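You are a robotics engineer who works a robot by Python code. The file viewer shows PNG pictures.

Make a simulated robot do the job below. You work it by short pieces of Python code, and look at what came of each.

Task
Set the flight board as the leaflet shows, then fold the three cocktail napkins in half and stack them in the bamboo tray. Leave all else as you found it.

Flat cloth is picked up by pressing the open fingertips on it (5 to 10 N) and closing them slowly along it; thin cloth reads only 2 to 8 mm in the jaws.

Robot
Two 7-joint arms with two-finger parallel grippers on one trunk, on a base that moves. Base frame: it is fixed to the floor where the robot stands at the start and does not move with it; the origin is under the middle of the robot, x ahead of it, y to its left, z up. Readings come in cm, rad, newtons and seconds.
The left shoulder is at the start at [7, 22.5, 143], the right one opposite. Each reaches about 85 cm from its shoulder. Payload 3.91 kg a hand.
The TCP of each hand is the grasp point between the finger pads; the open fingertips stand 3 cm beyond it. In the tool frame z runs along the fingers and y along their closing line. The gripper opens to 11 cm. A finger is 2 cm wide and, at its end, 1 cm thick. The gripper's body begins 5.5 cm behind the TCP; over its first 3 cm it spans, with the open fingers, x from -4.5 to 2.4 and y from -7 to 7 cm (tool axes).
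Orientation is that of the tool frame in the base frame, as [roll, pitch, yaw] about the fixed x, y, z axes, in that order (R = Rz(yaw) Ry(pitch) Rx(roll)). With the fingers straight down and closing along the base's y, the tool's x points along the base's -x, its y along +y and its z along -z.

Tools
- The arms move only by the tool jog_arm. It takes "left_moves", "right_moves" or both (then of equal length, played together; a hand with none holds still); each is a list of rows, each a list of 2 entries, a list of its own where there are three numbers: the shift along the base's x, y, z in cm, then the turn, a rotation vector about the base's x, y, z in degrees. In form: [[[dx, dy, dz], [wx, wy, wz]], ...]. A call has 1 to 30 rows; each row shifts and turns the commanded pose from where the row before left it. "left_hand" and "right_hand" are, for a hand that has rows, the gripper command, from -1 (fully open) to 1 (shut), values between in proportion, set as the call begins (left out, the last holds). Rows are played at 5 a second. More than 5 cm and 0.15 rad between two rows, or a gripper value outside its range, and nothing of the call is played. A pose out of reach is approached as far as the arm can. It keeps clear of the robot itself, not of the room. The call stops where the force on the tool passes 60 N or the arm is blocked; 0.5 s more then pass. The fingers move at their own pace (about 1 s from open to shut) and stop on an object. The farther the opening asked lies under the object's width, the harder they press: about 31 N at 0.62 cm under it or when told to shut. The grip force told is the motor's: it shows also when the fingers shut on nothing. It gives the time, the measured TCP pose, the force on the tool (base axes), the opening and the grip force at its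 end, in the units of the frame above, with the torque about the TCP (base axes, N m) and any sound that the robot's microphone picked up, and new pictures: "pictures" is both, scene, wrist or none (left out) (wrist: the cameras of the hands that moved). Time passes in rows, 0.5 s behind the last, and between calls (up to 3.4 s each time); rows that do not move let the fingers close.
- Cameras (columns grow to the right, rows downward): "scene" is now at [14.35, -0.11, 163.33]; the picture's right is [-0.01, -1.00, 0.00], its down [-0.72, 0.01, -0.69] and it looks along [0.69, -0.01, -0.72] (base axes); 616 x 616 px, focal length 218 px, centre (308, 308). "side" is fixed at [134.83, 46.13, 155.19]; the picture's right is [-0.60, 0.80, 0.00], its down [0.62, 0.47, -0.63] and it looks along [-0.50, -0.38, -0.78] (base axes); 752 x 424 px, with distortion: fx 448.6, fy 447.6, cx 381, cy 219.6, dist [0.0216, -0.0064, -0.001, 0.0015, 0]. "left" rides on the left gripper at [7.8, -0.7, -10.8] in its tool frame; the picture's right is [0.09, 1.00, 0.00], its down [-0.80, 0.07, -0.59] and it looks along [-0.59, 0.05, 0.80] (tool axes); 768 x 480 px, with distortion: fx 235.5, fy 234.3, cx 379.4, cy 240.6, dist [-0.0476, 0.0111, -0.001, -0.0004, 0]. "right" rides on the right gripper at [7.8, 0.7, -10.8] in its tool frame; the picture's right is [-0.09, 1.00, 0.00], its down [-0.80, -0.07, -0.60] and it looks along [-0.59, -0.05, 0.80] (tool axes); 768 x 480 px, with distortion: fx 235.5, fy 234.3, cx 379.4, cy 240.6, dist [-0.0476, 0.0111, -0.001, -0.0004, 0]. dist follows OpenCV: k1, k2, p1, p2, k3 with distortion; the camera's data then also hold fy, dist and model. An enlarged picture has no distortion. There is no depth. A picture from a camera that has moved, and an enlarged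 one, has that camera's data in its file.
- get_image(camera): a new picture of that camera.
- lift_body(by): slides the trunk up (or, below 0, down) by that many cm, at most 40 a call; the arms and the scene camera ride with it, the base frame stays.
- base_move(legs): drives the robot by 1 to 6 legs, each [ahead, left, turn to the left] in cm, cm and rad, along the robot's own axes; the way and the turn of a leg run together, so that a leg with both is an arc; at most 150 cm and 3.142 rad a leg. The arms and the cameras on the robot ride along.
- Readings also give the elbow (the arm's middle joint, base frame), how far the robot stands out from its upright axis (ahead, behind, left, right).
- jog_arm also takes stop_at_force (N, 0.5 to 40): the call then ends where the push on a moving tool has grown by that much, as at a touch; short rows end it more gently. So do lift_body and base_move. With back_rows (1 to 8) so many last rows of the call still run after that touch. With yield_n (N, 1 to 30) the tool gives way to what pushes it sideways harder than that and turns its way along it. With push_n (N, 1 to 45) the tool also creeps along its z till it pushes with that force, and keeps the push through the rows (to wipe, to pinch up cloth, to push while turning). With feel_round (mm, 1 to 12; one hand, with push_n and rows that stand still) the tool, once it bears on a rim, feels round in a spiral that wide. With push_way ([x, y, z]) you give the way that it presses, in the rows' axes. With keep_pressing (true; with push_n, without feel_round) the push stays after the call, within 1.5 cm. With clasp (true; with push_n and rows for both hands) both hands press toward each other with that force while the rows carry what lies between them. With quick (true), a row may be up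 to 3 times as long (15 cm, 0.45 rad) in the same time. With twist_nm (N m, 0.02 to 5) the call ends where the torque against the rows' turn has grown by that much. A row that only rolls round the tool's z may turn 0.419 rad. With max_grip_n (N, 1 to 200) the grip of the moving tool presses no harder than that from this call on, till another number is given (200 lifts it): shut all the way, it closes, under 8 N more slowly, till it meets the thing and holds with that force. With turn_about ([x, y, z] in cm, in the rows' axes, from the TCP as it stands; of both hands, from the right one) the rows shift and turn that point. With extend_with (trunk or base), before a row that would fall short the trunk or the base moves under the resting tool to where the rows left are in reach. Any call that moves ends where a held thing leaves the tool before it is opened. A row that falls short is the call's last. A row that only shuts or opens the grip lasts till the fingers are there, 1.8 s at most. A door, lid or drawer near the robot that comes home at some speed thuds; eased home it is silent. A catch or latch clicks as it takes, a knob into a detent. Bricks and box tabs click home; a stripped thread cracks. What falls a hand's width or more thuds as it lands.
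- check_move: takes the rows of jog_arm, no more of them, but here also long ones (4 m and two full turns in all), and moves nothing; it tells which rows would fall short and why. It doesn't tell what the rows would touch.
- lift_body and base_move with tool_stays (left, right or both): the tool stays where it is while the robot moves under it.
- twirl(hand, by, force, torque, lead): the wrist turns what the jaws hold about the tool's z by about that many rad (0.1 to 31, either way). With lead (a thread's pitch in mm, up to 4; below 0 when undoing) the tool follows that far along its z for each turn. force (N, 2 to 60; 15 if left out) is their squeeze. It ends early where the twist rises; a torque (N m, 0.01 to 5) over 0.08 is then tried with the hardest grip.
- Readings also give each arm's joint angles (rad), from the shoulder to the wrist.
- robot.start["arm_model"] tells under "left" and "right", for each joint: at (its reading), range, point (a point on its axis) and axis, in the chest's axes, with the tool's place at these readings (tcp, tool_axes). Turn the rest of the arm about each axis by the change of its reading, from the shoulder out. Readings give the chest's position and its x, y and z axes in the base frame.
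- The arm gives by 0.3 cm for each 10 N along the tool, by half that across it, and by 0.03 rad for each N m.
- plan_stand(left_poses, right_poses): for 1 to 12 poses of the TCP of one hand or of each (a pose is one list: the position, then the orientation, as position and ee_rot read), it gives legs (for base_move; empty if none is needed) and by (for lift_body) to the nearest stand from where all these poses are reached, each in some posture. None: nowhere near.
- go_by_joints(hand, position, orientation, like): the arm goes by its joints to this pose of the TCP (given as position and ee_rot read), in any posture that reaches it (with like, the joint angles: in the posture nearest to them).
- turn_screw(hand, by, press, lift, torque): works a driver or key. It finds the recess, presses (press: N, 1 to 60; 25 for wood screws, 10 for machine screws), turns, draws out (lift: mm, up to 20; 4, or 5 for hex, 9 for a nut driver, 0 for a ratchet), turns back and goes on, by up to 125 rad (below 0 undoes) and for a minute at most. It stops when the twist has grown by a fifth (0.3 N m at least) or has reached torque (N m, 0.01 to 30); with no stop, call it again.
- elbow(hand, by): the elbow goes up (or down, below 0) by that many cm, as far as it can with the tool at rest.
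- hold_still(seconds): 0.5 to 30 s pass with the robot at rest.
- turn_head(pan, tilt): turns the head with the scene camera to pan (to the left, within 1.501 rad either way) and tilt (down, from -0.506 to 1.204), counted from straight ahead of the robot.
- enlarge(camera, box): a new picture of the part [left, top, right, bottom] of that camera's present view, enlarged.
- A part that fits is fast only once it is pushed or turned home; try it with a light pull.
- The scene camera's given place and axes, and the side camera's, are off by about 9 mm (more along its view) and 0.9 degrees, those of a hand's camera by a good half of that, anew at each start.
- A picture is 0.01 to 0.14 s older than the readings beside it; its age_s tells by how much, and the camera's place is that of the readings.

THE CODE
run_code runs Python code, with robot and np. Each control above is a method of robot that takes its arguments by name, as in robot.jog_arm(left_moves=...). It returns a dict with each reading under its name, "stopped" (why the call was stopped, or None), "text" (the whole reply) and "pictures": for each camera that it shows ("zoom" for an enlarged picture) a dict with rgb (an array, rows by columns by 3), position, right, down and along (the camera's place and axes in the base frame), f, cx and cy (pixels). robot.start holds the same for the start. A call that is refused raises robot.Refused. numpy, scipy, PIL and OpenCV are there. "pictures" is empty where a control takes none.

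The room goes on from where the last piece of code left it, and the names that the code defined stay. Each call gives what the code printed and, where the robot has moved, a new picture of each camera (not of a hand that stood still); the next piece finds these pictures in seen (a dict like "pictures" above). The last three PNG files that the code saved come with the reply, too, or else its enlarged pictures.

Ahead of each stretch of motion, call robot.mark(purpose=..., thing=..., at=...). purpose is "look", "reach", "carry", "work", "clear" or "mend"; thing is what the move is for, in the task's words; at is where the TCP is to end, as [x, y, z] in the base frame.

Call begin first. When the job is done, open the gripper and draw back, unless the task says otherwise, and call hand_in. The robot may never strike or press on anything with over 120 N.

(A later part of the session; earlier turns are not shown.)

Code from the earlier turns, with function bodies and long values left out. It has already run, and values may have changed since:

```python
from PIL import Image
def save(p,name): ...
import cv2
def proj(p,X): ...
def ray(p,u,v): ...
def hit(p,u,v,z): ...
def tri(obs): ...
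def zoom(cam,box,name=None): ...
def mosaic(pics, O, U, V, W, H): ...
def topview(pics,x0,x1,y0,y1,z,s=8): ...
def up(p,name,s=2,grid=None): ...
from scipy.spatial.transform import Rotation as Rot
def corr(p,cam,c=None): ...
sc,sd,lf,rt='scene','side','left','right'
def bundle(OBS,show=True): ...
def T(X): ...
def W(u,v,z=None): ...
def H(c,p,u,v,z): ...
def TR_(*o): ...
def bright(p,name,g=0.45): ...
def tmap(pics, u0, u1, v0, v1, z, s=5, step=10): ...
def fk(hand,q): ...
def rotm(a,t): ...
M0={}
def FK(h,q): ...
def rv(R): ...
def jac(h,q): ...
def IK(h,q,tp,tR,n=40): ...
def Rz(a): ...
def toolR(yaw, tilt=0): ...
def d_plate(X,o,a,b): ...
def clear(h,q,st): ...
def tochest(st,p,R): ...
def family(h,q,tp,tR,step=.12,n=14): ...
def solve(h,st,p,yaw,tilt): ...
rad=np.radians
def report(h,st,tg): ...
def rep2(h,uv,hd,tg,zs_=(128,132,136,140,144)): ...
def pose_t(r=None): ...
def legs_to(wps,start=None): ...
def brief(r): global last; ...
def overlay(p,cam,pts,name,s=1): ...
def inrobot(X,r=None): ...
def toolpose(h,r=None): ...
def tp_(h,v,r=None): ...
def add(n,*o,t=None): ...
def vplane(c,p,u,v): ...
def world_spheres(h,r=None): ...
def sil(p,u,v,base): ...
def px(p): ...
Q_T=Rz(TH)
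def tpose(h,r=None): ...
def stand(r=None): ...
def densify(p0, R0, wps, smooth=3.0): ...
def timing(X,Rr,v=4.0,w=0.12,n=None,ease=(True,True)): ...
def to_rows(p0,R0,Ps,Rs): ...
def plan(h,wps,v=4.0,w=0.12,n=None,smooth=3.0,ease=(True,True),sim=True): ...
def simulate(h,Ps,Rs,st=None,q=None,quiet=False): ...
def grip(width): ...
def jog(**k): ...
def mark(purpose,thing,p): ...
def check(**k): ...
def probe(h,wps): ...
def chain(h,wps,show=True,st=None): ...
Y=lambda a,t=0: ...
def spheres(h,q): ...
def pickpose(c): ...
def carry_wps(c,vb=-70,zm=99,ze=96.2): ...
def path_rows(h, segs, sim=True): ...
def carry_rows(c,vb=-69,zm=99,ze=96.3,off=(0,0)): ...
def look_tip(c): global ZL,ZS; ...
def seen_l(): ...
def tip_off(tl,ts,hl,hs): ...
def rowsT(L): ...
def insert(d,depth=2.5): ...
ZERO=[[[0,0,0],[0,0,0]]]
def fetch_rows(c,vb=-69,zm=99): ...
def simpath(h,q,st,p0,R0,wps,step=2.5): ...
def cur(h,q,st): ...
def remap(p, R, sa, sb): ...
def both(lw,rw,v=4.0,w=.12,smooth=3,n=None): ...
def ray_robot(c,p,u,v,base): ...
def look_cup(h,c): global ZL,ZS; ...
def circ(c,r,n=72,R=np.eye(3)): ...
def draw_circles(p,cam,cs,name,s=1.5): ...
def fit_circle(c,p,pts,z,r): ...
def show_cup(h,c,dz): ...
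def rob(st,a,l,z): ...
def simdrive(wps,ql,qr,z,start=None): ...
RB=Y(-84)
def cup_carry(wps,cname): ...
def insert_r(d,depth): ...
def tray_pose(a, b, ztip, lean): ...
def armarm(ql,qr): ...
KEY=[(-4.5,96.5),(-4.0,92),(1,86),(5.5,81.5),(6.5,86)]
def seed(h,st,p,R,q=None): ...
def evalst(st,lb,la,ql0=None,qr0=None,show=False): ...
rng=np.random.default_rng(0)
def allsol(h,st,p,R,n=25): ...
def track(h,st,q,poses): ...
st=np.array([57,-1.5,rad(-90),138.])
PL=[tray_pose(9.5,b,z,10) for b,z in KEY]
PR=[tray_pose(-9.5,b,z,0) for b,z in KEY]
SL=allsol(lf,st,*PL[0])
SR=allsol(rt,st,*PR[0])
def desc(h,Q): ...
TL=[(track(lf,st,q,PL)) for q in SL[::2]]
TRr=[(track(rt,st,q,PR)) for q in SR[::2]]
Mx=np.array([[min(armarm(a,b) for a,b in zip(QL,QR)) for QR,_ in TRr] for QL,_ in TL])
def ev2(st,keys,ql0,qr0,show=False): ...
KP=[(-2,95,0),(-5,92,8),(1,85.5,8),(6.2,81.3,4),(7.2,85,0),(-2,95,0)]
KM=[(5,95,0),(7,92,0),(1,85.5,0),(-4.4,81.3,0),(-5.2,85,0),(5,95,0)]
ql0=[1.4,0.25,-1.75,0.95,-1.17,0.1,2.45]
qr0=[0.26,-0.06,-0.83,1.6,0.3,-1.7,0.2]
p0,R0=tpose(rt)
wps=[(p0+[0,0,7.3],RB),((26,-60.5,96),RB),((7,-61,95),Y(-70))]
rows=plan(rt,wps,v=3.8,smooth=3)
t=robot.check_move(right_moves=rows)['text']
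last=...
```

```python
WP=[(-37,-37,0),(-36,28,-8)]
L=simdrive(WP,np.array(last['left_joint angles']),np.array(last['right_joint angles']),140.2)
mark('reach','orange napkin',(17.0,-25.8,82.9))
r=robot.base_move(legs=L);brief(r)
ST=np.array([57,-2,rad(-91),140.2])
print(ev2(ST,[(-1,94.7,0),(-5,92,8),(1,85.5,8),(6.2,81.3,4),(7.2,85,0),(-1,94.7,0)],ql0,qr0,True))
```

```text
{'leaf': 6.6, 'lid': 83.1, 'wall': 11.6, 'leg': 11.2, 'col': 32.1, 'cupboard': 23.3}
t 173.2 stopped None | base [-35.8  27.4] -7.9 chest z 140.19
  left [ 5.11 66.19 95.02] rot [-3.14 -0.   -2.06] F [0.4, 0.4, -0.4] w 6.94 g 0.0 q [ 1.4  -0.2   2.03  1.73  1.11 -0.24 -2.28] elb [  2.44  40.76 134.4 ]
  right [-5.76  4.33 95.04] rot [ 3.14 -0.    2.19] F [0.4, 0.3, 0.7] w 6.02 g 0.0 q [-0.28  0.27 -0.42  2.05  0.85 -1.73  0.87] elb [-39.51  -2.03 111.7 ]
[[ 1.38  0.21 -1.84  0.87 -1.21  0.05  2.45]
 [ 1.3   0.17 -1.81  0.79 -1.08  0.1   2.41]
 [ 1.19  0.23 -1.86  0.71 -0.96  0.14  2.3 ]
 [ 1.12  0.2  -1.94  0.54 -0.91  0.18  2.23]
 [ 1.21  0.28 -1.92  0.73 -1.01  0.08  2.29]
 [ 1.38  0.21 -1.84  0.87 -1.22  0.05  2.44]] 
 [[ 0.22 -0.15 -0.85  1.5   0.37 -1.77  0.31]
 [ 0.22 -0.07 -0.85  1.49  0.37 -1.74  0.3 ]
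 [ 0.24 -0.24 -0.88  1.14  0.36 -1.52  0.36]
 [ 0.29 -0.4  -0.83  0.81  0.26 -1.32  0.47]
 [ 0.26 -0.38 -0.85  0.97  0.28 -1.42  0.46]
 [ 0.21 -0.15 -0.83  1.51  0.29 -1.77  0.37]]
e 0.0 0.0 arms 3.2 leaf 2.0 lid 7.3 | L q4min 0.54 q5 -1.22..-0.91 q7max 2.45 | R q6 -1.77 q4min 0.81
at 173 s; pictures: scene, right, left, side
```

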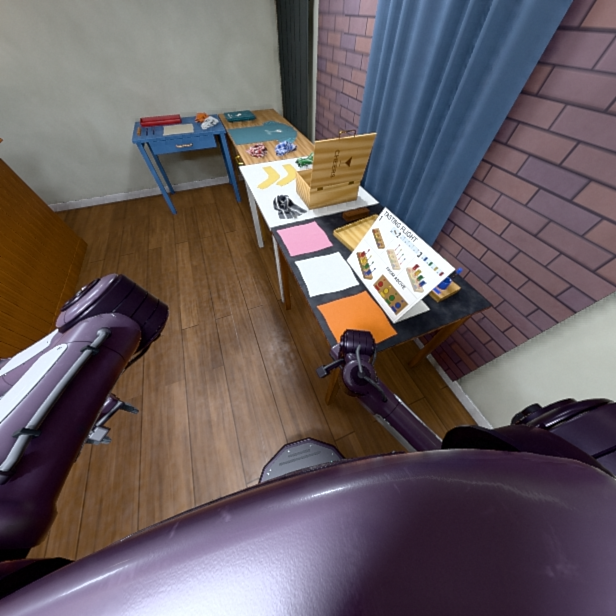

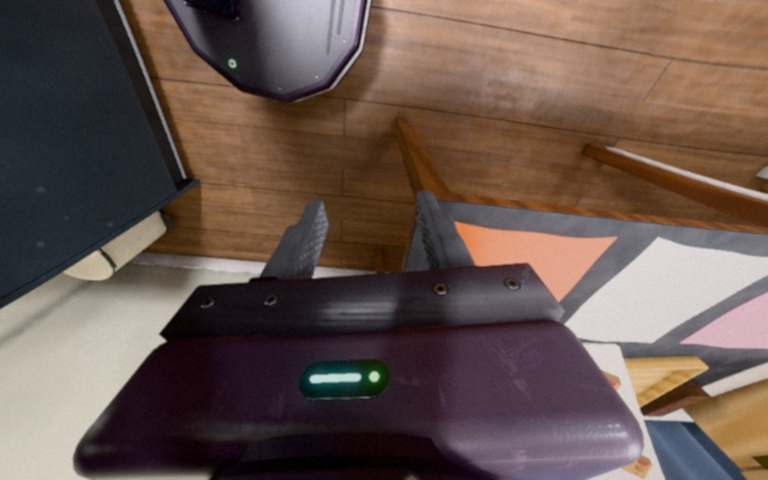

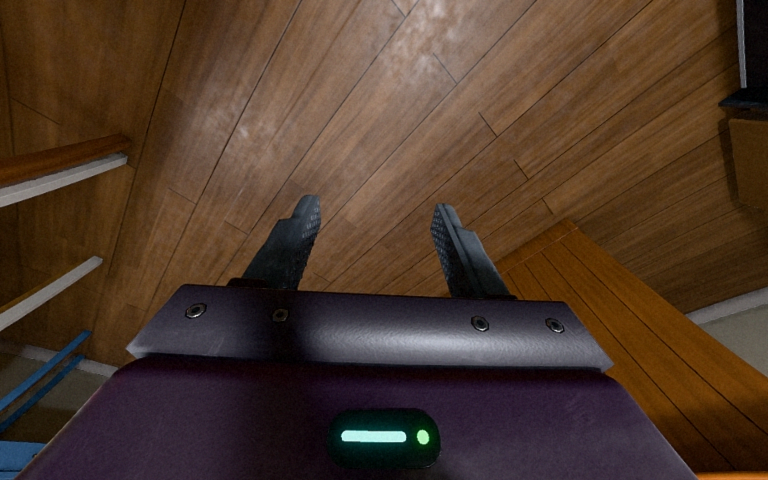

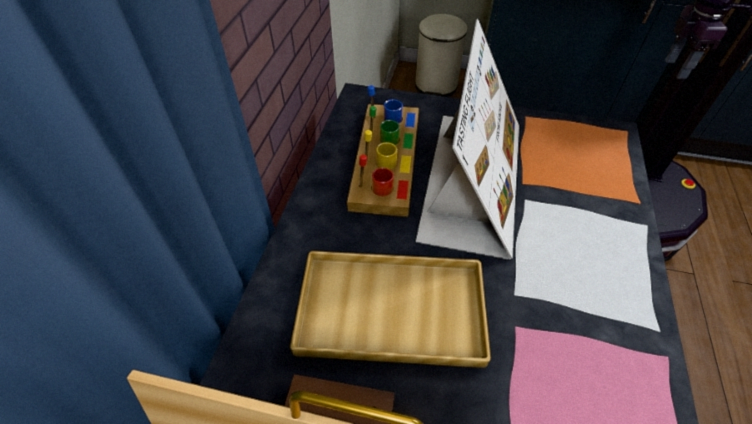

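```python
FW=2.0
st=stand()
def here(p,R,S0=None): return remap(p,R,ST if S0 is None else S0,stand())
KEYS=[(-1,89,0),(-1,79.9,0),(-1,94.7,0),(-5,92,8),(1,85.5,8),(6.2,81.3,4),(7.2,85,0),(-1,94.7,0)]
for S0 in[np.array([57,-2,rad(-91),140.2]),np.array([57,-2,rad(-91),142]),np.array([57,-2.5,rad(-87),140.2])]:
    wr=[here(*tray_pose(-9.5,b,z,l*.5),S0) for b,z,l in KEYS]
    chain(rt,wr)
```

```text
q [ 0.21 -0.15 -0.82  1.51  0.28 -1.77  0.38] elb [ 14.18 -16.53 -28.45] right hand would fall short: row 1, 2, 3, 5, 6, 7, 8 (row 1: the arm would meet the robot's body; short by 1.7 cm and 0.087 rad; another posture of the arm reaches the la
   q [ 0.19 -0.16 -0.8   1.47  0.21 -1.72  0.43] elb [ 13.65 -16.42 -28.56] right hand would fall short: row 1, 2, 6, 7 (row 1: the arm would meet the robot's body; short by 2.1 cm and 0.105 rad; another posture of the arm reaches the last pose; 
   q [ 0.18 -0.09 -0.8   1.58  0.31 -1.79  0.39] elb [ 13.39 -18.27 -28.95] right hand would fall short: row 5, 6, 7, 8 (row 5: the arm would meet the robot's body; short by 1.3 cm and 0.0 rad; another posture of the arm reaches the last pose; wi
at 173 s; pictures: scene, side
```

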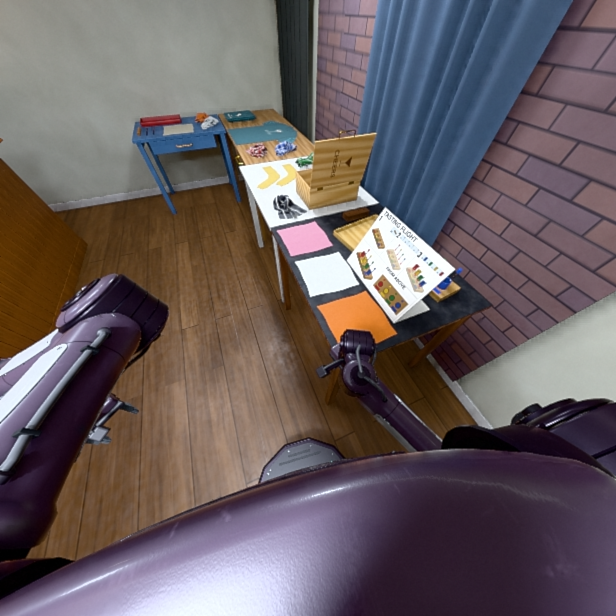

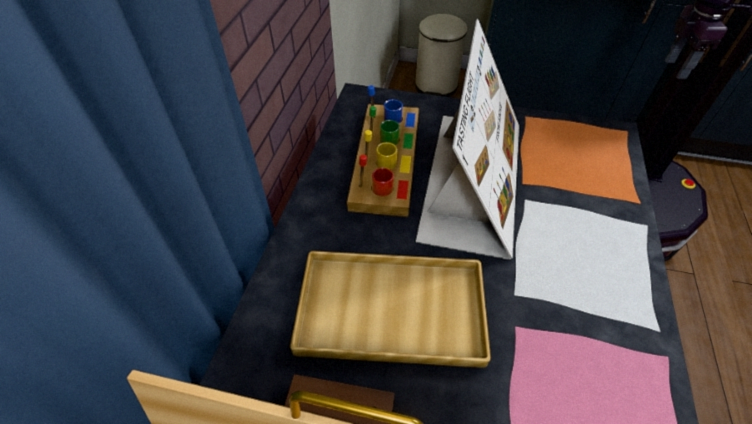

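```python
R8=zoom('right',[140,0,420,130]);B14=zoom('side',[620,140,752,280])
def rmap(pics,z,s=9):
    b=last['robot x, y, heading'];Q=Rz(b[2]);f=lambda x,y:Q@[x,y,0]+[b[0],b[1],z]
    im=mosaic(pics,f(35,35),f(35,-35)-f(35,35),f(-35,35)-f(35,35),70*s,70*s);im=(255*(im/255.)**.6).astype(np.uint8)
    for k in range(-30,31,5):
        c=int((35-k)*s);col=(0,255,255) if k%10==0 else (0,120,120);cv2.line(im,(c,0),(c,70*s),col,1);cv2.line(im,(0,c),(70*s,c),col,1)
        cv2.putText(im,str(k),(c+2,12),0,.4,(255,255,0));cv2.putText(im,str(k),(2,c-2),0,.4,(255,255,0))
    return im
Image.fromarray(np.hstack([rmap([corr(R8,rt)],24),rmap([corr(B14,sd)],24)])).save('z1.png')
```

```text
at 173 s; pictures: z1.png
```

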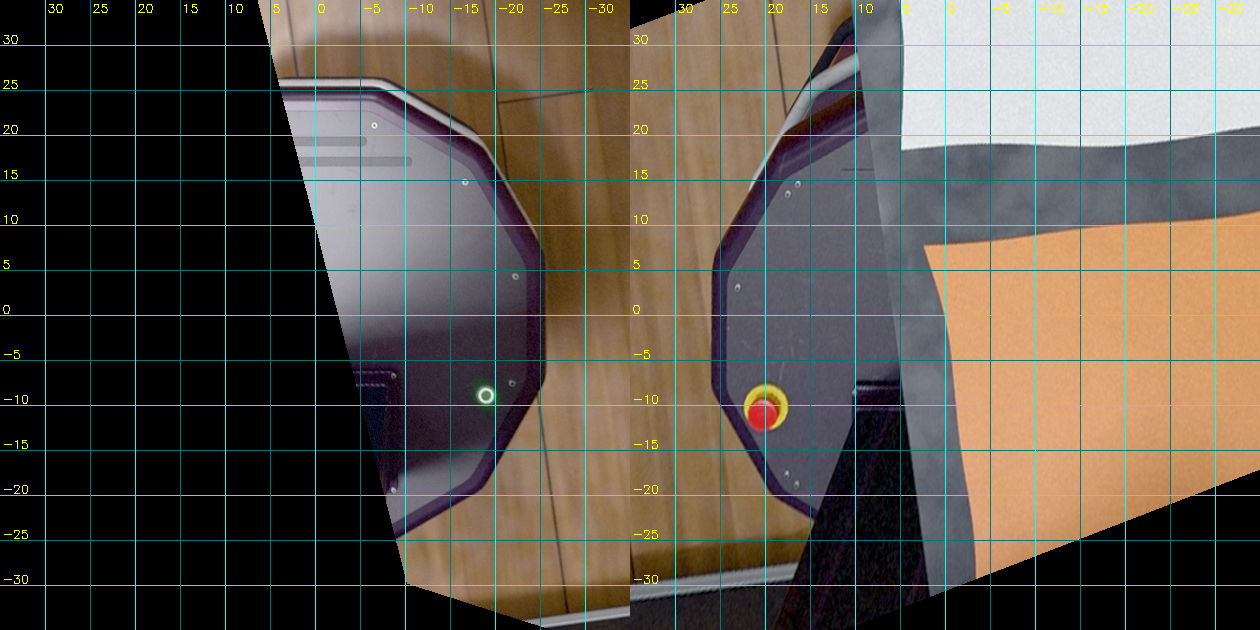

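```python
FLIP=np.diag([-1.,-1,1])
def tpz(a,b,z,l,flip):
    p,R=tray_pose(a,b,z,l);return p,(R@FLIP if flip else R)
def start_q(h,st,pose,q3):
    # family member whose joint 3 is nearest to q3
    base={lf:[1.38,0.21,-1.84,0.87,-1.21,0.05,2.45],rt:[1.5,0.05,-1.9,1.5,-1.2,-0.05,2.85]}[h];tp,tR=tochest(st,*pose);best=None
    for d7 in(0,-np.pi):
        q=np.array(base);q[6]+=d7;q,e=IK(h,q,tp,tR,60)
        if e<.05 and q[2]<-.8 and q[4]<0: best=q;break
    if best is None: return None
    F=family(h,best,tp,tR,step=.1,n=25);return F[int(np.argmin([abs(f[2]-q3) for f in F]))]
def ev3(st,keys,flip,q3l,q3r,show=False):
    PL=[tpz(9.5,b,z,ll,flip) for b,z,ll,lr in keys];PR=[tpz(-9.5,b,z,lr,flip) for b,z,ll,lr in keys]
    a,b=start_q(lf,st,PL[0],q3l),start_q(rt,st,PR[0],q3r)
    if a is None or b is None: return 'none'
    QL,e1=track(lf,st,a,PL);QR,e2=track(rt,st,b,PR)
    cl=np.array([clear(lf,q,st) for q in QL]).min(0);cr=np.array([clear(rt,q,st) for q in QR]).min(0)
    if show: print(QL,'\n',QR)
    return 'e %.1f %.1f arms %.1f leaf %.1f lid %.1f | L q4 %.2f q5 %.2f q3 %.2f q7 %.2f| R q2 %.2f q4 %.2f q5 %.2f q3 %.2f q7 %.2f'%(e1,e2,min(armarm(a,b) for a,b in zip(QL,QR)),min(cl[0],cr[0]),cl[1],QL[:,3].min(),QL[:,4].min(),QL[:,2].min(),QL[:,6].max(),QR[:,1].min(),QR[:,3].min(),QR[:,4].min(),QR[:,2].min(),QR[:,6].max())
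K3=[(-1,94.7,0,0),(-5.7,92,8,10),(0,85.5,8,6),(5.4,81.3,4,0),(6.4,85,0,0),(-1,94.7,0,0)]
for flip in(False,True):
  for (u,v,hd) in[(59.5,-2.5,-90),(59.5,-2.5,-85),(59.5,-2,-95)]:
    for z in(136,140.2):
        print(flip,(u,v,hd),z,ev3(np.array([u,v,rad(hd),z]),K3,flip,-1.85,-1.85))
```

```text
False (59.5, -2.5, -90) 136 e 0.0 0.0 arms 1.7 leaf 2.5 lid 4.3 | L q4 0.77 q5 -1.26 q3 -1.95 q7 2.54| R q2 -0.27 q4 1.01 q5 -1.37 q3 -2.04 q7 2.90
False (59.5, -2.5, -90) 140.2 e 0.0 0.0 arms 1.0 leaf 2.5 lid 6.9 | L q4 0.49 q5 -1.22 q3 -1.95 q7 2.47| R q2 -0.31 q4 0.81 q5 -1.33 q3 -2.05 q7 2.83
False (59.5, -2.5, -85) 136 e 0.0 0.0 arms -0.2 leaf 2.5 lid 5.9 | L q4 0.52 q5 -1.30 q3 -1.94 q7 2.43| R q2 -0.15 q4 1.11 q5 -1.37 q3 -2.01 q7 2.96
False (59.5, -2.5, -85) 140.2 e 0.0 0.0 arms -2.5 leaf 2.5 lid 10.4 | L q4 0.19 q5 -1.28 q3 -2.39 q7 2.44| R q2 -0.19 q4 0.94 q5 -1.33 q3 -2.01 q7 2.89
False (59.5, -2, -95) 136 e 0.0 0.0 arms 2.7 leaf 2.5 lid 3.2 | L q4 0.89 q5 -1.26 q3 -1.93 q7 2.59| R q2 -0.39 q4 0.86 q5 -1.36 q3 -2.07 q7 2.83
False (59.5, -2, -95) 140.2 e 0.0 0.0 arms 2.2 leaf 2.5 lid 5.8 | L q4 0.67 q5 -1.22 q3 -1.91 q7 2.52| R q2 -0.40 q4 0.59 q5 -1.44 q3 -2.03 q7 2.75
True (59.5, -2.5, -90) 136 e 0.0 0.0 arms 1.8 leaf 2.5 lid 4.3 | L q4 0.77 q5 -1.26 q3 -1.95 q7 -0.60| R q2 -0.27 q4 1.01 q5 -1.34 q3 -2.06 q7 -0.23
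True (59.5, -2.5, -90) 140.2 e 0.0 0.0 arms 1.0 leaf 2.5 lid 6.9 | L q4 0.49 q5 -1.22 q3 -1.95 q7 -0.67| R q2 -0.31 q4 0.81 q5 -1.34 q3 -2.04 q7 -0.32
True (59.5, -2.5, -85) 136 e 0.0 0.0 arms -0.1 leaf 2.5 lid 5.9 | L q4 0.52 q5 -1.30 q3 -1.94 q7 -0.71| R q2 -0.15 q4 1.12 q5 -1.36 q3 -2.03 q7 -0.17
True (59.5, -2.5, -85) 140.2 e 0.0 0.0 arms -2.5 leaf 2.5 lid 10.4 | L q4 0.19 q5 -1.28 q3 -2.39 q7 -0.70| R q2 -0.20 q4 0.95 q5 -1.31 q3 -2.05 q7 -0.24
True (59.5, -2, -95) 136 e 0.0 0.0 arms 2.7 leaf 2.5 lid 3.4 | L q4 0.90 q5 -1.25 q3 -1.96 q7 -0.54| R q2 -0.39 q4 0.86 q5 -1.36 q3 -2.07 q7 -0.32
True (59.5, -2, -95) 140.2 e 0.0 0.0 arms 2.2 leaf 2.5 lid 6.0 | L q4 0.68 q5 -1.21 q3 -1.93 q7 -0.61| R q2 -0.40 q4 0.59 q5 -1.44 q3 -2.03 q7 -0.40
at 173 s; pictures: none, as the robot has not moved
```

```python
for lb in(10,18,25):
  K3=[(-1,94.7,lb*.4,0),(-5.7,92,max(lb,14),10),(0,85.5,lb,5),(5.4,81.3,lb,0),(6.4,85,lb*.7,0),(-1,94.7,lb*.4,0)]
  for (u,v,hd) in[(59,-2.5,-91),(57,-2.5,-88)]:
    for z in(134,137,140.2):
        print(lb,(u,v,hd),z,ev3(np.array([u,v,rad(hd),z]),K3,True,-2.0,-1.85))
```

```text
10 (59, -2.5, -91) 134 e 0.0 0.0 arms 3.3 leaf 2.5 lid 1.7 | L q4 0.99 q5 -1.13 q3 -2.08 q7 -0.49| R q2 -0.30 q4 1.04 q5 -1.35 q3 -2.07 q7 -0.21
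10 (59, -2.5, -91) 137 e 0.0 0.0 arms 3.1 leaf 2.5 lid 3.2 | L q4 0.86 q5 -1.12 q3 -2.05 q7 -0.54| R q2 -0.32 q4 0.92 q5 -1.35 q3 -2.06 q7 -0.26
10 (59, -2.5, -91) 140.2 e 0.0 0.0 arms 2.5 leaf 2.5 lid 5.5 | L q4 0.70 q5 -1.07 q3 -2.08 q7 -0.56| R q2 -0.36 q4 0.76 q5 -1.33 q3 -2.06 q7 -0.33
10 (57, -2.5, -88) 134 e 0.0 0.0 arms 2.7 leaf 2.5 lid 3.3 | L q4 0.91 q5 -1.12 q3 -2.10 q7 -0.54| R q2 -0.31 q4 1.02 q5 -1.34 q3 -2.08 q7 -0.16
10 (57, -2.5, -88) 137 e 0.0 0.0 arms 2.1 leaf 2.5 lid 4.7 | L q4 0.77 q5 -1.12 q3 -2.06 q7 -0.59| R q2 -0.32 q4 0.88 q5 -1.37 q3 -2.04 q7 -0.23
10 (57, -2.5, -88) 140.2 e 0.0 0.0 arms 1.4 leaf 2.5 lid 6.9 | L q4 0.58 q5 -1.07 q3 -2.11 q7 -0.61| R q2 -0.37 q4 0.72 q5 -1.34 q3 -2.05 q7 -0.29
18 (59, -2.5, -91) 134 e 0.0 0.0 arms 3.4 leaf 2.5 lid -0.9 | L q4 1.03 q5 -1.09 q3 -2.05 q7 -0.49| R q2 -0.30 q4 1.04 q5 -1.35 q3 -2.07 q7 -0.21
18 (59, -2.5, -91) 137 e 0.0 0.0 arms 3.4 leaf 2.5 lid 1.1 | L q4 0.91 q5 -1.04 q3 -2.07 q7 -0.51| R q2 -0.32 q4 0.92 q5 -1.35 q3 -2.06 q7 -0.26
18 (59, -2.5, -91) 140.2 e 0.0 0.0 arms 3.4 leaf 2.5 lid 3.2 | L q4 0.74 q5 -1.02 q3 -2.03 q7 -0.57| R q2 -0.36 q4 0.76 q5 -1.33 q3 -2.06 q7 -0.33
18 (57, -2.5, -88) 134 e 0.0 0.0 arms 3.4 leaf 2.5 lid 0.7 | L q4 0.95 q5 -1.08 q3 -2.06 q7 -0.55| R q2 -0.31 q4 1.02 q5 -1.34 q3 -2.08 q7 -0.16
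18 (57, -2.5, -88) 137 e 0.0 0.0 arms 3.1 leaf 2.5 lid 2.8 | L q4 0.82 q5 -1.04 q3 -2.08 q7 -0.56| R q2 -0.32 q4 0.88 q5 -1.37 q3 -2.04 q7 -0.23
18 (57, -2.5, -88) 140.2 e 0.0 0.0 arms 2.7 leaf 2.5 lid 5.2 | L q4 0.63 q5 -1.03 q3 -2.05 q7 -0.62| R q2 -0.37 q4 0.72 q5 -1.34 q3 -2.05 q7 -0.29
25 (59, -2.5, -91) 134 e 0.0 0.0 arms 3.6 leaf 2.5 lid -2.7 | L q4 1.03 q5 -1.05 q3 -2.02 q7 -0.50| R q2 -0.30 q4 1.04 q5 -1.35 q3 -2.07 q7 -0.21
25 (59, -2.5, -91) 137 e 0.0 0.0 arms 3.6 leaf 2.5 lid -0.7 | L q4 0.91 q5 -1.00 q3 -2.04 q7 -0.52| R q2 -0.32 q4 0.92 q5 -1.35 q3 -2.06 q7 -0.26
25 (59, -2.5, -91) 140.2 e 0.0 0.0 arms 3.6 leaf 2.5 lid 1.8 | L q4 0.76 q5 -0.94 q3 -2.07 q7 -0.54| R q2 -0.36 q4 0.76 q5 -1.33 q3 -2.06 q7 -0.33
25 (57, -2.5, -88) 134 e 0.0 0.0 arms 3.6 leaf 2.5 lid -1.1 | L q4 0.95 q5 -1.05 q3 -2.03 q7 -0.55| R q2 -0.31 q4 1.02 q5 -1.34 q3 -2.08 q7 -0.16
25 (57, -2.5, -88) 137 e 0.0 0.0 arms 3.6 leaf 2.5 lid 1.0 | L q4 0.82 q5 -1.00 q3 -2.06 q7 -0.57| R q2 -0.32 q4 0.88 q5 -1.37 q3 -2.04 q7 -0.23
25 (57, -2.5, -88) 140.2 e 0.0 0.0 arms 3.6 leaf 2.5 lid 3.8 | L q4 0.62 q5 -0.99 q3 -2.02 q7 -0.63| R q2 -0.37 q4 0.72 q5 -1.34 q3 -2.05 q7 -0.29
at 173 s; pictures: none, as the robot has not moved
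```

```python
ST=np.array([58,-2.5,rad(-90),140.2])
K3=[(-1,94.7,0,0),(-5.7,92,14,10),(0,85.5,12,5),(5.4,81.3,12,0),(6.4,85,8,0),(-1,94.7,0,0)]
print(ev3(ST,K3,True,-2.0,-1.85,True))
HL=tpz(9.5,-1,94.7,0,True);HR=tpz(-9.5,-1,94.7,0,True)
qL=start_q(lf,ST,HL,-2.0);qR=start_q(rt,ST,HR,-1.85)
st=stand()
for h,q1 in((lf,qL),(rt,qR)):
    q0=np.array(last[h+'_joint angles']);print(h,q1)
    for s in np.linspace(0,1,9):
        q=q0+(q1-q0)*s;p,R=cur(h,q,st);Sx=spheres(h,q);X=Sx[:,:3]@Rz(st[2]).T+[st[0],st[1],st[3]];print('  ',p,'low',round((X[:,2]-Sx[:,3]).min(),1),'leaf',round(clear(h,q,st)[0],1))
```

```text
[[ 1.43  0.15 -1.97  0.89 -1.15  0.15 -0.61]
 [ 1.33  0.2  -1.89  0.88 -0.94  0.2  -0.65]
 [ 1.22  0.22 -1.97  0.76 -0.85  0.23 -0.75]
 [ 1.14  0.25 -2.01  0.66 -0.77  0.29 -0.83]
 [ 1.24  0.33 -2.    0.84 -0.87  0.2  -0.78]
 [ 1.43  0.15 -1.97  0.89 -1.16  0.15 -0.61]] 
 [[ 1.34 -0.01 -1.84  1.4  -1.27 -0.18 -0.32]
 [ 1.32 -0.06 -1.94  1.31 -1.34 -0.21 -0.32]
 [ 1.17 -0.21 -2.    1.03 -1.16 -0.2  -0.43]
 [ 1.04 -0.37 -2.06  0.72 -1.03 -0.13 -0.55]
 [ 1.12 -0.35 -2.    0.85 -1.1  -0.15 -0.48]
 [ 1.33 -0.01 -1.84  1.4  -1.27 -0.19 -0.32]]
e 0.0 0.0 arms 2.0 leaf 2.5 lid 5.3 | L q4 0.66 q5 -1.16 q3 -2.01 q7 -0.61| R q2 -0.37 q4 0.72 q5 -1.34 q3 -2.06 q7 -0.32
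left [ 1.43  0.15 -1.97  0.89 -1.15  0.15 -0.61]
   [ 4.9  66.4  95.29] low 92.1 leaf 83.0
   [ 16.82  87.05 116.69] low 113.3 leaf 84.7
   [ 25.13  90.14 148.69] low 130.7 leaf 86.0
   [ 28.57  72.39 176.58] low 131.5 leaf 86.8
   [ 28.46  41.38 186.73] low 131.8 leaf 87.3
   [ 27.06  11.95 174.29] low 131.7 leaf 82.8
   [ 25.87  -1.82 145.93] low 131.1 leaf 55.0
   [ 24.83   5.74 115.85] low 112.0 leaf 44.9
   [23.03 29.36 97.69] low 94.5 leaf 56.6
right [ 1.34 -0.01 -1.84  1.4  -1.27 -0.18 -0.32]
   [-5.84  4.48 95.25] low 92.0 leaf 38.3
   [ 3.77 11.1  98.09] low 94.6 leaf 41.8
   [ 10.96  20.38 102.76] low 99.5 leaf 49.0
   [ 13.81  31.01 107.39] low 104.7 leaf 46.2
   [ 12.13  40.58 109.68] low 106.5 leaf 44.6
   [  7.73  46.31 108.22] low 104.6 leaf 44.3
   [  3.62  46.18 103.72] low 99.8 leaf 45.3
   [ 2.24 39.85 99.  ] low 95.2 leaf 47.2
   [ 4.04 28.93 97.69] low 94.5 leaf 49.9
at 173 s; pictures: none, as the robot has not moved
```

```python
def wpose(p,R): return [float(x) for x in W(*p)],[float(x) for x in Rot.from_matrix(Q_T@R).as_euler('xyz')]
pos,ori=wpose(*here(*HL))
try:
    r=robot.go_by_joints(hand='left',position=pos,orientation=ori,like=[float(x) for x in qL]);brief(r)
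except robot.Refused as e: print('refused',e)
```

```text
refused it found no way there; nothing moved
at 173 s; pictures: scene, side
```

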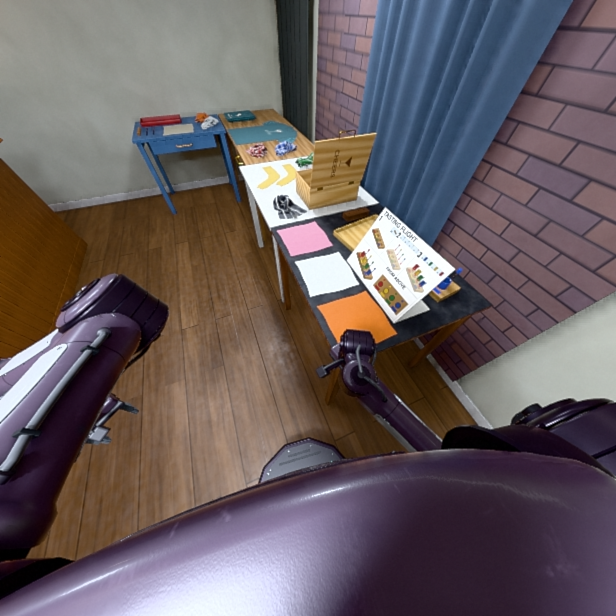

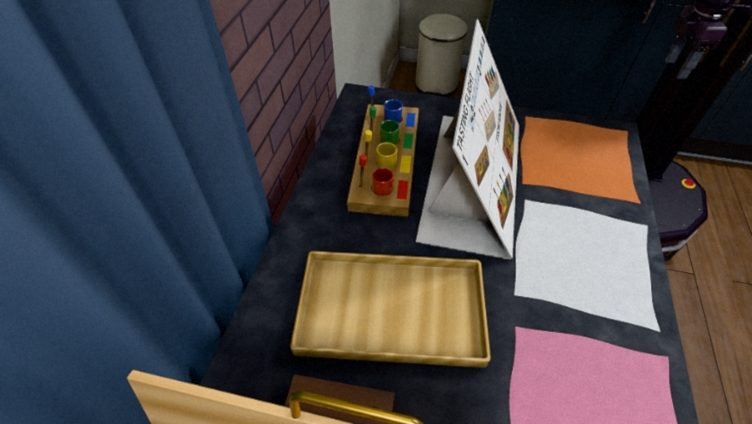

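```python
from scipy.optimize import minimize
def dev(h,qa,qb,n=13):
    Pn=np.array([FK(h,qa+(qb-qa)*s)[0] for s in np.linspace(0,1,n)]);a,b=Pn[0],Pn[-1];d=b-a
    s=np.clip((Pn-a)@d/(d@d+1e-9),0,1);return np.linalg.norm(Pn-a-s[:,None]*d,axis=1).max(),min(a[2],b[2])-Pn[:,2].min(),np.linalg.norm(np.diff(Pn,axis=0),axis=1).sum()
q0=np.array(last['left_joint angles']);lim=M0[lf][4]
def cost(q):
    d1,d2=dev(lf,q0,q),dev(lf,q,qL);t,R,_,_=FK(lf,q)
    return (d1[2]+d2[2])*.15+3*max(d1[0]-14,0)+3*max(d2[0]-14,0)+3*max(d1[1]-2,0)+3*max(d2[1]-2,0)+10*(1+R[2,2])+5*max(-.1-q[1],0)*10+2*np.abs(q-(q0+qL)/2).sum()*.2
s=minimize(cost,[.7,0,0,.8,0,-1.3,-1.45],method='Powell',bounds=[(a+.15,b-.15) for a,b in lim],options=dict(maxfev=2500));qm=s.x
print(qm,dev(lf,q0,qm),dev(lf,qm,qL));pm,Rm=cur(lf,qm,stand());print(pm,Rm[:,2])
print('right',dev(rt,np.array(last['right_joint angles']),qR))
```

```text
[ 0.39  1.24  0.62  0.89 -1.1  -0.87 -1.45] (np.float64(14.000035462271688), np.float64(0.0), np.float64(97.50837910913086)) (np.float64(15.535604380127086), np.float64(0.0), np.float64(92.91306442644725))
[ 16.32 105.97 129.  ] [ 0.51  0.47 -0.72]
right (np.float64(20.39913067501167), np.float64(0.0), np.float64(79.83852161044689))
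at 173 s; pictures: none, as the robot has not moved
```

```python
tp,tR=FK(lf,q0)[:2];F=family(lf,q0,tp,tR,step=.15,n=50)
for f in F[::2]: print(f,FK(lf,f)[2][3],np.round(dev(lf,f,qL),1))
```

```text
[ 0.99 -0.3   1.54  1.65  1.47 -0.57 -2.08] [ 31.18  15.65 -15.92] [ 74.5   0.  224.2]
[ 1.11 -0.29  1.68  1.67  1.37 -0.47 -2.13] [ 32.85  15.89 -13.13] [ 79.3   0.  234.8]
[ 1.26 -0.25  1.86  1.7   1.24 -0.35 -2.2 ] [34.59 16.83 -9.48] [ 84.9   0.  247.1]
[ 1.4  -0.2   2.03  1.73  1.11 -0.24 -2.28] [35.87 18.45 -5.74] [ 90.    0.  258.3]
[ 1.54 -0.11  2.19  1.75  0.97 -0.14 -2.37] [36.58 20.74 -2.04] [ 94.2   0.  268.5]
[ 1.66 -0.01  2.33  1.77  0.81 -0.05 -2.47] [36.65 23.62  1.43] [ 97.4   0.  277.6]
[ 1.77  0.11  2.47  1.79  0.64  0.02 -2.58] [36.04 26.99  4.48] [ 99.8   0.  285.5]
[ 1.85  0.21  2.57  1.81  0.5   0.06 -2.67] [35.07 29.88  6.46] [101.2   0.  290.9]
at 173 s; pictures: none, as the robot has not moved
```

```python
def cost(q):
    d1,d2=dev(lf,q0,q,9),dev(lf,q,qL,9)
    return (d1[2]+d2[2])*.25+3*max(d1[0]-16,0)+3*max(d2[0]-16,0)+3*max(d1[1]-3,0)+3*max(d2[1]-3,0)+50*max(-.1-q[1],0)
res=[]
for i in range(10):
    x0=rng.uniform([0,-.1,-.8,.2,-.8,-1.8,-2],[1.2,.6,.8,1.4,.8,-.3,-.8])
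    s=minimize(cost,x0,method='L-BFGS-B',bounds=[(a+.15,b-.15) for a,b in lim],options=dict(maxfun=900));res.append((s.fun,s.x))
for f,q in sorted(res,key=lambda x:x[0])[:6]:
    p,R=cur(lf,q,stand());print(round(f,1),q,np.round(dev(lf,q0,q),1),np.round(dev(lf,q,qL),1),p,R[:,2])
```

```text
39.9 [-0.05  0.6   0.55  1.48  0.08 -1.86 -1.57] [16.  0. 63.] [16.4  1.4 97.9] [  4.05  88.35 104.3 ] [-0.29  0.39 -0.87]
40.2 [-0.05  0.78  1.27  0.91 -1.07 -1.1  -1.69] [12.   1.  61.7] [ 16.    2.8 100. ] [ -0.85 103.31 101.51] [ 0.25  0.22 -0.94]
40.3 [ 0.38  0.74  0.5   1.28 -0.92 -1.86 -1.49] [16.1  0.  79. ] [15.5  0.  83.2] [ 14.52  90.54 115.41] [-0.14  0.6  -0.79]
40.5 [-0.11  0.15  0.36  0.95  0.97 -1.86 -1.46] [16.   0.  59.2] [ 16.3   0.7 103.8] [-17.27  63.88  77.18] [-0.68 -0.26 -0.69]
40.8 [-0.02  0.09  0.63  0.86  0.52 -1.86 -1.58] [16.2  0.  61.1] [ 16.2   0.6 103.1] [-16.09  61.44  75.97] [-0.65 -0.45 -0.61]
40.9 [ 0.04  0.06  0.87  0.8   0.19 -1.86 -0.81] [16.3  0.  61.6] [ 16.2   0.5 103. ] [-15.8   59.73  75.32] [-0.58 -0.59 -0.56]
at 173 s; pictures: none, as the robot has not moved
```

```python
st=stand();p0,R0=tpose(lf)
for (ah,le,z) in[(57,20,88),(55,24,84),(52,28,84),(58.2,10,88),(58.2,10,84)]:
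    p=rob(st,ah,le,z);R=Rz(st[2])@Y(25)
    q,e,_,_=simpath(lf,q0,st,p0,R0,[(p,R)]);F=np.array(family(lf,q,*tochest(st,p,R),step=.15,n=70));E=np.array([FK(lf,f)[2][3] for f in F]);i=int(np.argmin(E[:,2]))
    print((ah,le,z),'e %.2f'%e,'q',q,'elbow',FK(lf,q)[2][3],'\n    lowest',F[i],E[i],'q3 range',F[:,2].min().round(2),F[:,2].max().round(2),'dev',np.round(dev(lf,F[i],qL),1))
```

```text
(57, 20, 88) e 0.00 q [ 1.33 -0.32  2.28  0.81  0.81  0.32 -1.84] elbow [34.49 14.56 -8.06] 
    lowest [ 0.46 -0.02 -0.04  0.97 -0.02 -1.42  0.51] [ 21.72  21.85 -25.96] q3 range -2.53 2.56 dev [20.4  0.  61.1]
(55, 24, 84) e 0.00 q [ 1.2  -0.25  2.17  0.73  0.83  0.22 -1.82] elbow [ 33.79  16.72 -11.52] 
    lowest [ 0.41  0.02  0.03  0.91 -0.02 -1.33  0.43] [ 20.54  23.06 -26.61] q3 range -2.55 2.57 dev [19.4  0.  64.8]
(52, 28, 84) e 0.00 q [ 1.22 -0.27  2.14  0.92  0.84  0.09 -1.92] elbow [ 33.86  16.06 -10.99] 
    lowest [ 0.3   0.04  0.11  1.07 -0.03 -1.37  0.34] [ 17.37  23.95 -28.01] q3 range -2.57 2.57 dev [19.9  0.  70.8]
(58.2, 10, 88) e 0.18 q [ 1.34 -0.36  2.57  0.68  0.59  0.57 -1.88] elbow [34.01 12.96 -7.96] 
    lowest [ 1.1  -0.18  1.94  0.03  1.06  0.39 -1.18] [ 32.97  18.94 -14.03] q3 range 1.82 2.57 dev [ 57.3   0.  171.5]
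(58.2, 10, 84) e 0.00 q [ 1.13 -0.24  2.57  0.32  0.56  0.69 -1.86] elbow [ 32.48  16.41 -14.09] 
    lowest [ 1.   -0.15  2.54  0.05  0.63  0.8  -1.76] [ 30.95  19.06 -17.32] q3 range 2.51 2.57 dev [ 57.4   0.  183. ]
at 173 s; pictures: none, as the robot has not moved
```

```python
p=rob(st,55,24,85);R=Rz(st[2])@Y(25)
rows=plan(lf,[(p,R)]);t=robot.check_move(left_moves=rows)['text'];print(t)
if t.startswith('every'):
    r=jog(left_moves=rows,left_hand=grip(4.0))
    r=robot.elbow(hand='left',by=-17);brief(r)
```

```text
left 10 rows; ik err 0.00 clear leaflet/lid/wall [66.86 99.   99.  ] end [ 66.86 100.58 121.96] q end [ 1.23 -0.27  2.16  0.79  0.85  0.2  -1.82]
every row is in reach
t 175.8 stopped None | base [-35.8  27.5] -7.9 chest z 140.14
  left [22.21 43.78 85.05] rot [ 3.14  0.   -2.42] F [1.4, -0.4, 0.7] w 3.97 g 0.0 q [ 1.25 -0.29  2.17  0.83  0.84  0.18 -1.84] elb [  0.18  38.16 129.8 ]
  right [-5.8   4.23 95.02] rot [ 3.14 -0.    2.19] F [0.0, 0.1, 0.7] w 6.02 g 0.0 q [-0.28  0.27 -0.42  2.06  0.85 -1.73  0.87] elb [-39.51  -2.03 111.7 ]
  + left joints allow a turn about the tool's z of [1.396, -5.061]
t 177.0 stopped None | base [-35.8  27.5] -7.9 chest z 140.09
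  left [22.15 43.73 84.93] rot [ 3.14 -0.   -2.43] F [1.2, -0.1, 0.3] w 3.97 g 0.1 q [ 1.09 -0.33  1.72  0.73  1.03 -0.09 -1.54] elb [ -1.71  37.36 126.4 ]
  right [-5.8   4.23 95.  ] rot [ 3.14 -0.    2.19] F [0.7, -0.6, 0.1] w 6.02 g 0.1 q [-0.28  0.27 -0.43  2.06  0.85 -1.74  0.88] elb [-39.51  -2.03 111.6 ]
  + left hand out of reach, approached as far as the arm can row 1
at 177 s; pictures: scene, left, side
```

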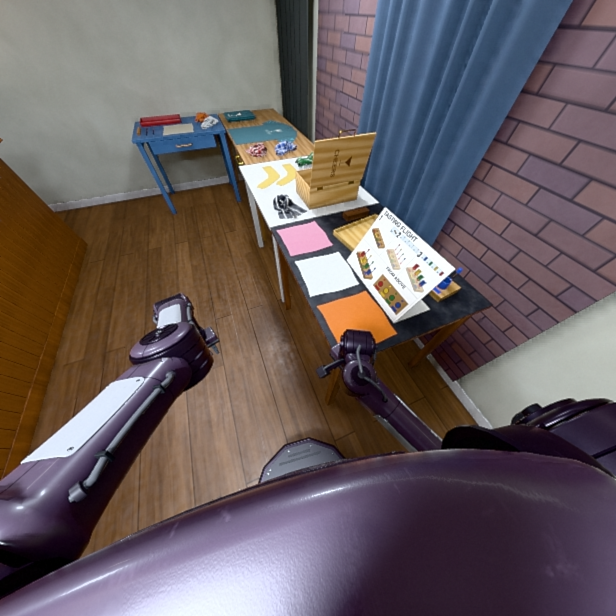

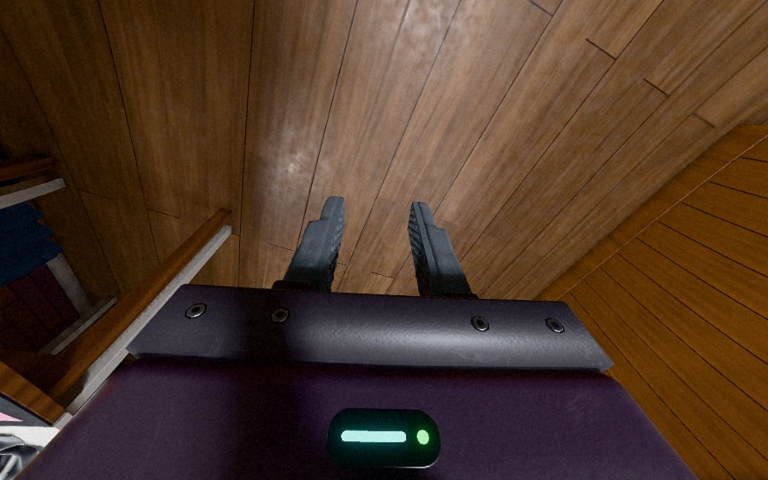

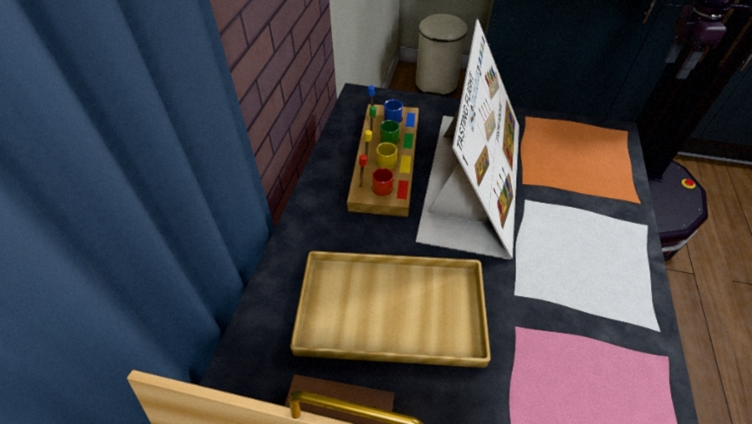

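```python
print(last['text'][:600])
q0=np.array(last['left_joint angles']);tp,tR=FK(lf,q0)[:2];F=family(lf,q0,tp,tR,step=.2,n=60)
for f in F[::2]: print(f,FK(lf,f)[2][3],np.round(dev(lf,q0,f),1),np.round(dev(lf,f,qL),1))
```

```text
time: 177.0
left_position: [21.58, 92.06, 84.93]
left_ee_rot: [3.14, -0.002, -2.426]
left_contact_force: [1.2, -0.1, 0.3]
left_torque: [0.0, 0.07, 0.06]
left_width: 3.97
left_grip_force: 0.1
left_joint angles: [1.087, -0.333, 1.716, 0.731, 1.03, -0.086, -1.543]
left_elbow: [2.4, 76.5, 126.4]
left hand out of reach, approached as far as the arm can: row 1
right_position: [12.21, 44.59, 95.0]
right_ee_rot: [3.14, -0.003, 2.19]
right_contact_force: [0.7, -0.6, 0.1]
right_torque: [0.19, -0.02, -0.04]
right_width: 6.02
right_grip_force: 0.1
right_joint angles: [-0.281, 0.274, -0.426, 2.056, 0.85, -
[ 1.38  0.26 -2.57  0.92 -0.56  0.37  2.98] [35.07 29.15 -7.14] [ 78.7   0.  215.6] [ 1.5  0.  19.5]
[ 1.3   0.32 -2.32  0.87 -0.74  0.28  2.78] [34.17 30.61 -8.92] [ 74.7   0.  201.2] [ 1.   0.  19.3]
[ 1.21  0.37 -2.06  0.81 -0.89  0.14  2.59] [ 33.13  31.57 -10.91] [ 69.7   0.  184.8] [ 0.8  0.  19.3]
[ 1.11  0.39 -1.79  0.75 -1.   -0.02  2.41] [ 32.02  32.09 -12.91] [ 64.3   0.  167.3] [ 1.   0.  19.4]
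[ 1.01  0.4  -1.5   0.7  -1.07 -0.2   2.24] [ 30.87  32.28 -14.84] [ 58.5   0.  149.4] [ 1.5  0.  19.5]
[ 0.92  0.39 -1.22  0.67 -1.11 -0.41  2.08] [ 29.65  32.23 -16.69] [ 52.6   0.  131.9] [ 2.2  0.  20.1]
[ 0.82  0.37 -0.93  0.67 -1.12 -0.62  1.93] [ 28.31  31.95 -18.54] [ 46.8   0.  114.9] [ 3.1  0.  21.4]
[ 0.72  0.34 -0.66  0.69 -1.09 -0.83  1.76] [ 26.79  31.36 -20.45] [41.   0.  98.8] [ 4.1  0.  24.3]
[ 0.62  0.29 -0.41  0.74 -1.01 -1.02  1.57] [ 25.07  30.32 -22.4 ] [35.4  0.  83.6] [ 5.5  0.  29.2]
[ 0.53  0.22 -0.21  0.81 -0.87 -1.18  1.34] [ 23.25  28.8  -24.22] [30.3  0.  70.3] [ 8.5  0.  36.5]
[ 0.46  0.16 -0.07  0.89 -0.66 -1.29  1.08] [ 21.61  27.02 -25.64] [26.1  0.  59.6] [12.1  0.  45.2]
[ 0.41  0.09 -0.01  0.95 -0.41 -1.35  0.8 ] [ 20.43  25.28 -26.53] [22.9  0.  51.3] [15.6  0.  54.1]
[ 0.39  0.04  0.02  0.99 -0.13 -1.37  0.53] [ 19.85  23.68 -26.94] [20.2  0.  44.6] [18.7  0.  62.4]
[ 0.39 -0.01  0.04  0.99  0.15 -1.37  0.25] [ 19.93  22.15 -26.93] [17.7  0.  38.4] [21.6  0.  70.5]
[ 0.42 -0.07  0.07  0.95  0.43 -1.34 -0.02] [ 20.66  20.58 -26.49] [14.9  0.  31.9] [24.6  0.  79.1]
[ 0.47 -0.13  0.15  0.89  0.68 -1.28 -0.3 ] [ 22.    18.92 -25.56] [11.7  0.  24.8] [28.2  0.  89.2]
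[ 0.55 -0.19  0.28  0.81  0.89 -1.17 -0.55] [ 23.79  17.27 -24.1 ] [ 8.4  0.  17.5] [ 32.7   0.  102. ]
[ 0.65 -0.25  0.49  0.73  1.02 -1.   -0.78] [ 25.72  15.91 -22.25] [ 5.4  0.  11.1] [ 38.3   0.  117.2]
[ 0.75 -0.3   0.74  0.69  1.1  -0.81 -0.97] [ 27.5   15.02 -20.28] [3.1 0.  6.3] [ 44.3   0.  133.9]
[ 0.84 -0.32  1.01  0.67  1.12 -0.6  -1.14] [ 29.05  14.56 -18.37] [1.5 0.  3.1] [ 50.4   0.  151.3]
[ 0.94 -0.34  1.29  0.68  1.11 -0.38 -1.3 ] [ 30.41  14.4  -16.5 ] [0.6 0.  1.1] [ 56.5   0.  168.9]
[ 1.04 -0.34  1.58  0.71  1.07 -0.18 -1.46] [ 31.63  14.45 -14.62] [0.1 0.  0.1] [ 62.5   0.  186.5]
[ 1.14 -0.32  1.85  0.76  0.98  0.   -1.63] [ 32.78  14.76 -12.65] [0.1 0.  0.1] [ 68.3   0.  203.7]
[ 1.23 -0.29  2.12  0.82  0.87  0.16 -1.81] [ 33.85  15.42 -10.62] [0.6 0.  1.2] [ 73.6   0.  219.9]
[ 1.32 -0.25  2.38  0.88  0.71  0.29 -2.01] [34.81 16.55 -8.62] [1.6 0.1 3.3] [ 78.3   0.  234.4]
[ 1.38 -0.2   2.57  0.92  0.57  0.37 -2.17] [35.42 17.75 -7.24] [2.7 0.3 5.5] [ 81.3   0.  243.9]
at 177 s; pictures: none, as the robot has not moved
```

```python
qm=np.array([0.39,-0.01,0.04,0.99,0.15,-1.37,0.25]);pm,Rm=tpose(lf)
pos,ori=wpose(pm,Rm)
try:
    r=robot.go_by_joints(hand='left',position=pos,orientation=ori,like=[float(x) for x in qm]);brief(r)
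except robot.Refused as e: print('refused',e)
for lb in(15,20):
  K3=[(-1,94.7,0,0),(-6.2,92,15,12),(0,85.5,lb,5),(4.9,81.3,lb,0),(5.9,85,lb*.6,0),(-1,94.7,0,0)]
  for (u,v,hd) in[(59.5,-2.8,-89),(59.5,-2.8,-87)]:
    for z in(138,140.2):
        print(lb,(u,v,hd),z,ev3(np.array([u,v,rad(hd),z]),K3,True,-2.0,-1.85))
```

```text
t 180.3 stopped None | base [-35.8  27.5] -7.9 chest z 140.22
  left [22.16 43.69 84.86] rot [ 3.14  0.   -2.42] F [1.3, 1.4, 0.0] w 3.97 g 0.1 q [ 0.39 -0.02  0.04  0.98  0.16 -1.36  0.25] elb [-12.8  46.6 113.3]
  right [-5.78  4.23 95.01] rot [ 3.14 -0.    2.19] F [0.5, -0.9, 0.8] w 6.02 g 0.0 q [-0.28  0.27 -0.42  2.05  0.85 -1.73  0.87] elb [-39.47  -1.94 111.7 ]
15 (59.5, -2.8, -89) 138 e 0.0 0.0 arms 2.0 leaf 2.4 lid 2.7 | L q4 0.79 q5 -1.16 q3 -2.03 q7 -0.55| R q2 -0.24 q4 0.98 q5 -1.38 q3 -2.04 q7 -0.24
15 (59.5, -2.8, -89) 140.2 e 0.0 0.0 arms 1.8 leaf 2.4 lid 4.4 | L q4 0.65 q5 -1.16 q3 -1.99 q7 -0.60| R q2 -0.26 q4 0.88 q5 -1.37 q3 -2.03 q7 -0.29
15 (59.5, -2.8, -87) 138 e 0.0 0.0 arms 1.3 leaf 2.4 lid 3.4 | L q4 0.72 q5 -1.17 q3 -2.04 q7 -0.58| R q2 -0.19 q4 1.02 q5 -1.38 q3 -2.02 q7 -0.22
15 (59.5, -2.8, -87) 140.2 e 0.0 0.0 arms 1.1 leaf 2.4 lid 5.1 | L q4 0.56 q5 -1.17 q3 -2.01 q7 -0.63| R q2 -0.21 q4 0.92 q5 -1.38 q3 -2.01 q7 -0.27
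20 (59.5, -2.8, -89) 138 e 0.0 0.0 arms 2.0 leaf 2.4 lid 1.2 | L q4 0.81 q5 -1.16 q3 -2.01 q7 -0.55| R q2 -0.24 q4 0.98 q5 -1.38 q3 -2.04 q7 -0.24
20 (59.5, -2.8, -89) 140.2 e 0.0 0.0 arms 1.8 leaf 2.4 lid 2.9 | L q4 0.67 q5 -1.16 q3 -1.97 q7 -0.60| R q2 -0.26 q4 0.88 q5 -1.37 q3 -2.03 q7 -0.29
20 (59.5, -2.8, -87) 138 e 0.0 0.0 arms 1.3 leaf 2.4 lid 1.8 | L q4 0.74 q5 -1.17 q3 -2.02 q7 -0.58| R q2 -0.19 q4 1.02 q5 -1.38 q3 -2.02 q7 -0.22
20 (59.5, -2.8, -87) 140.2 e 0.0 0.0 arms 1.1 leaf 2.4 lid 3.9 | L q4 0.59 q5 -1.17 q3 -1.99 q7 -0.63| R q2 -0.21 q4 0.92 q5 -1.38 q3 -2.01 q7 -0.27
at 180 s; pictures: scene, side
```

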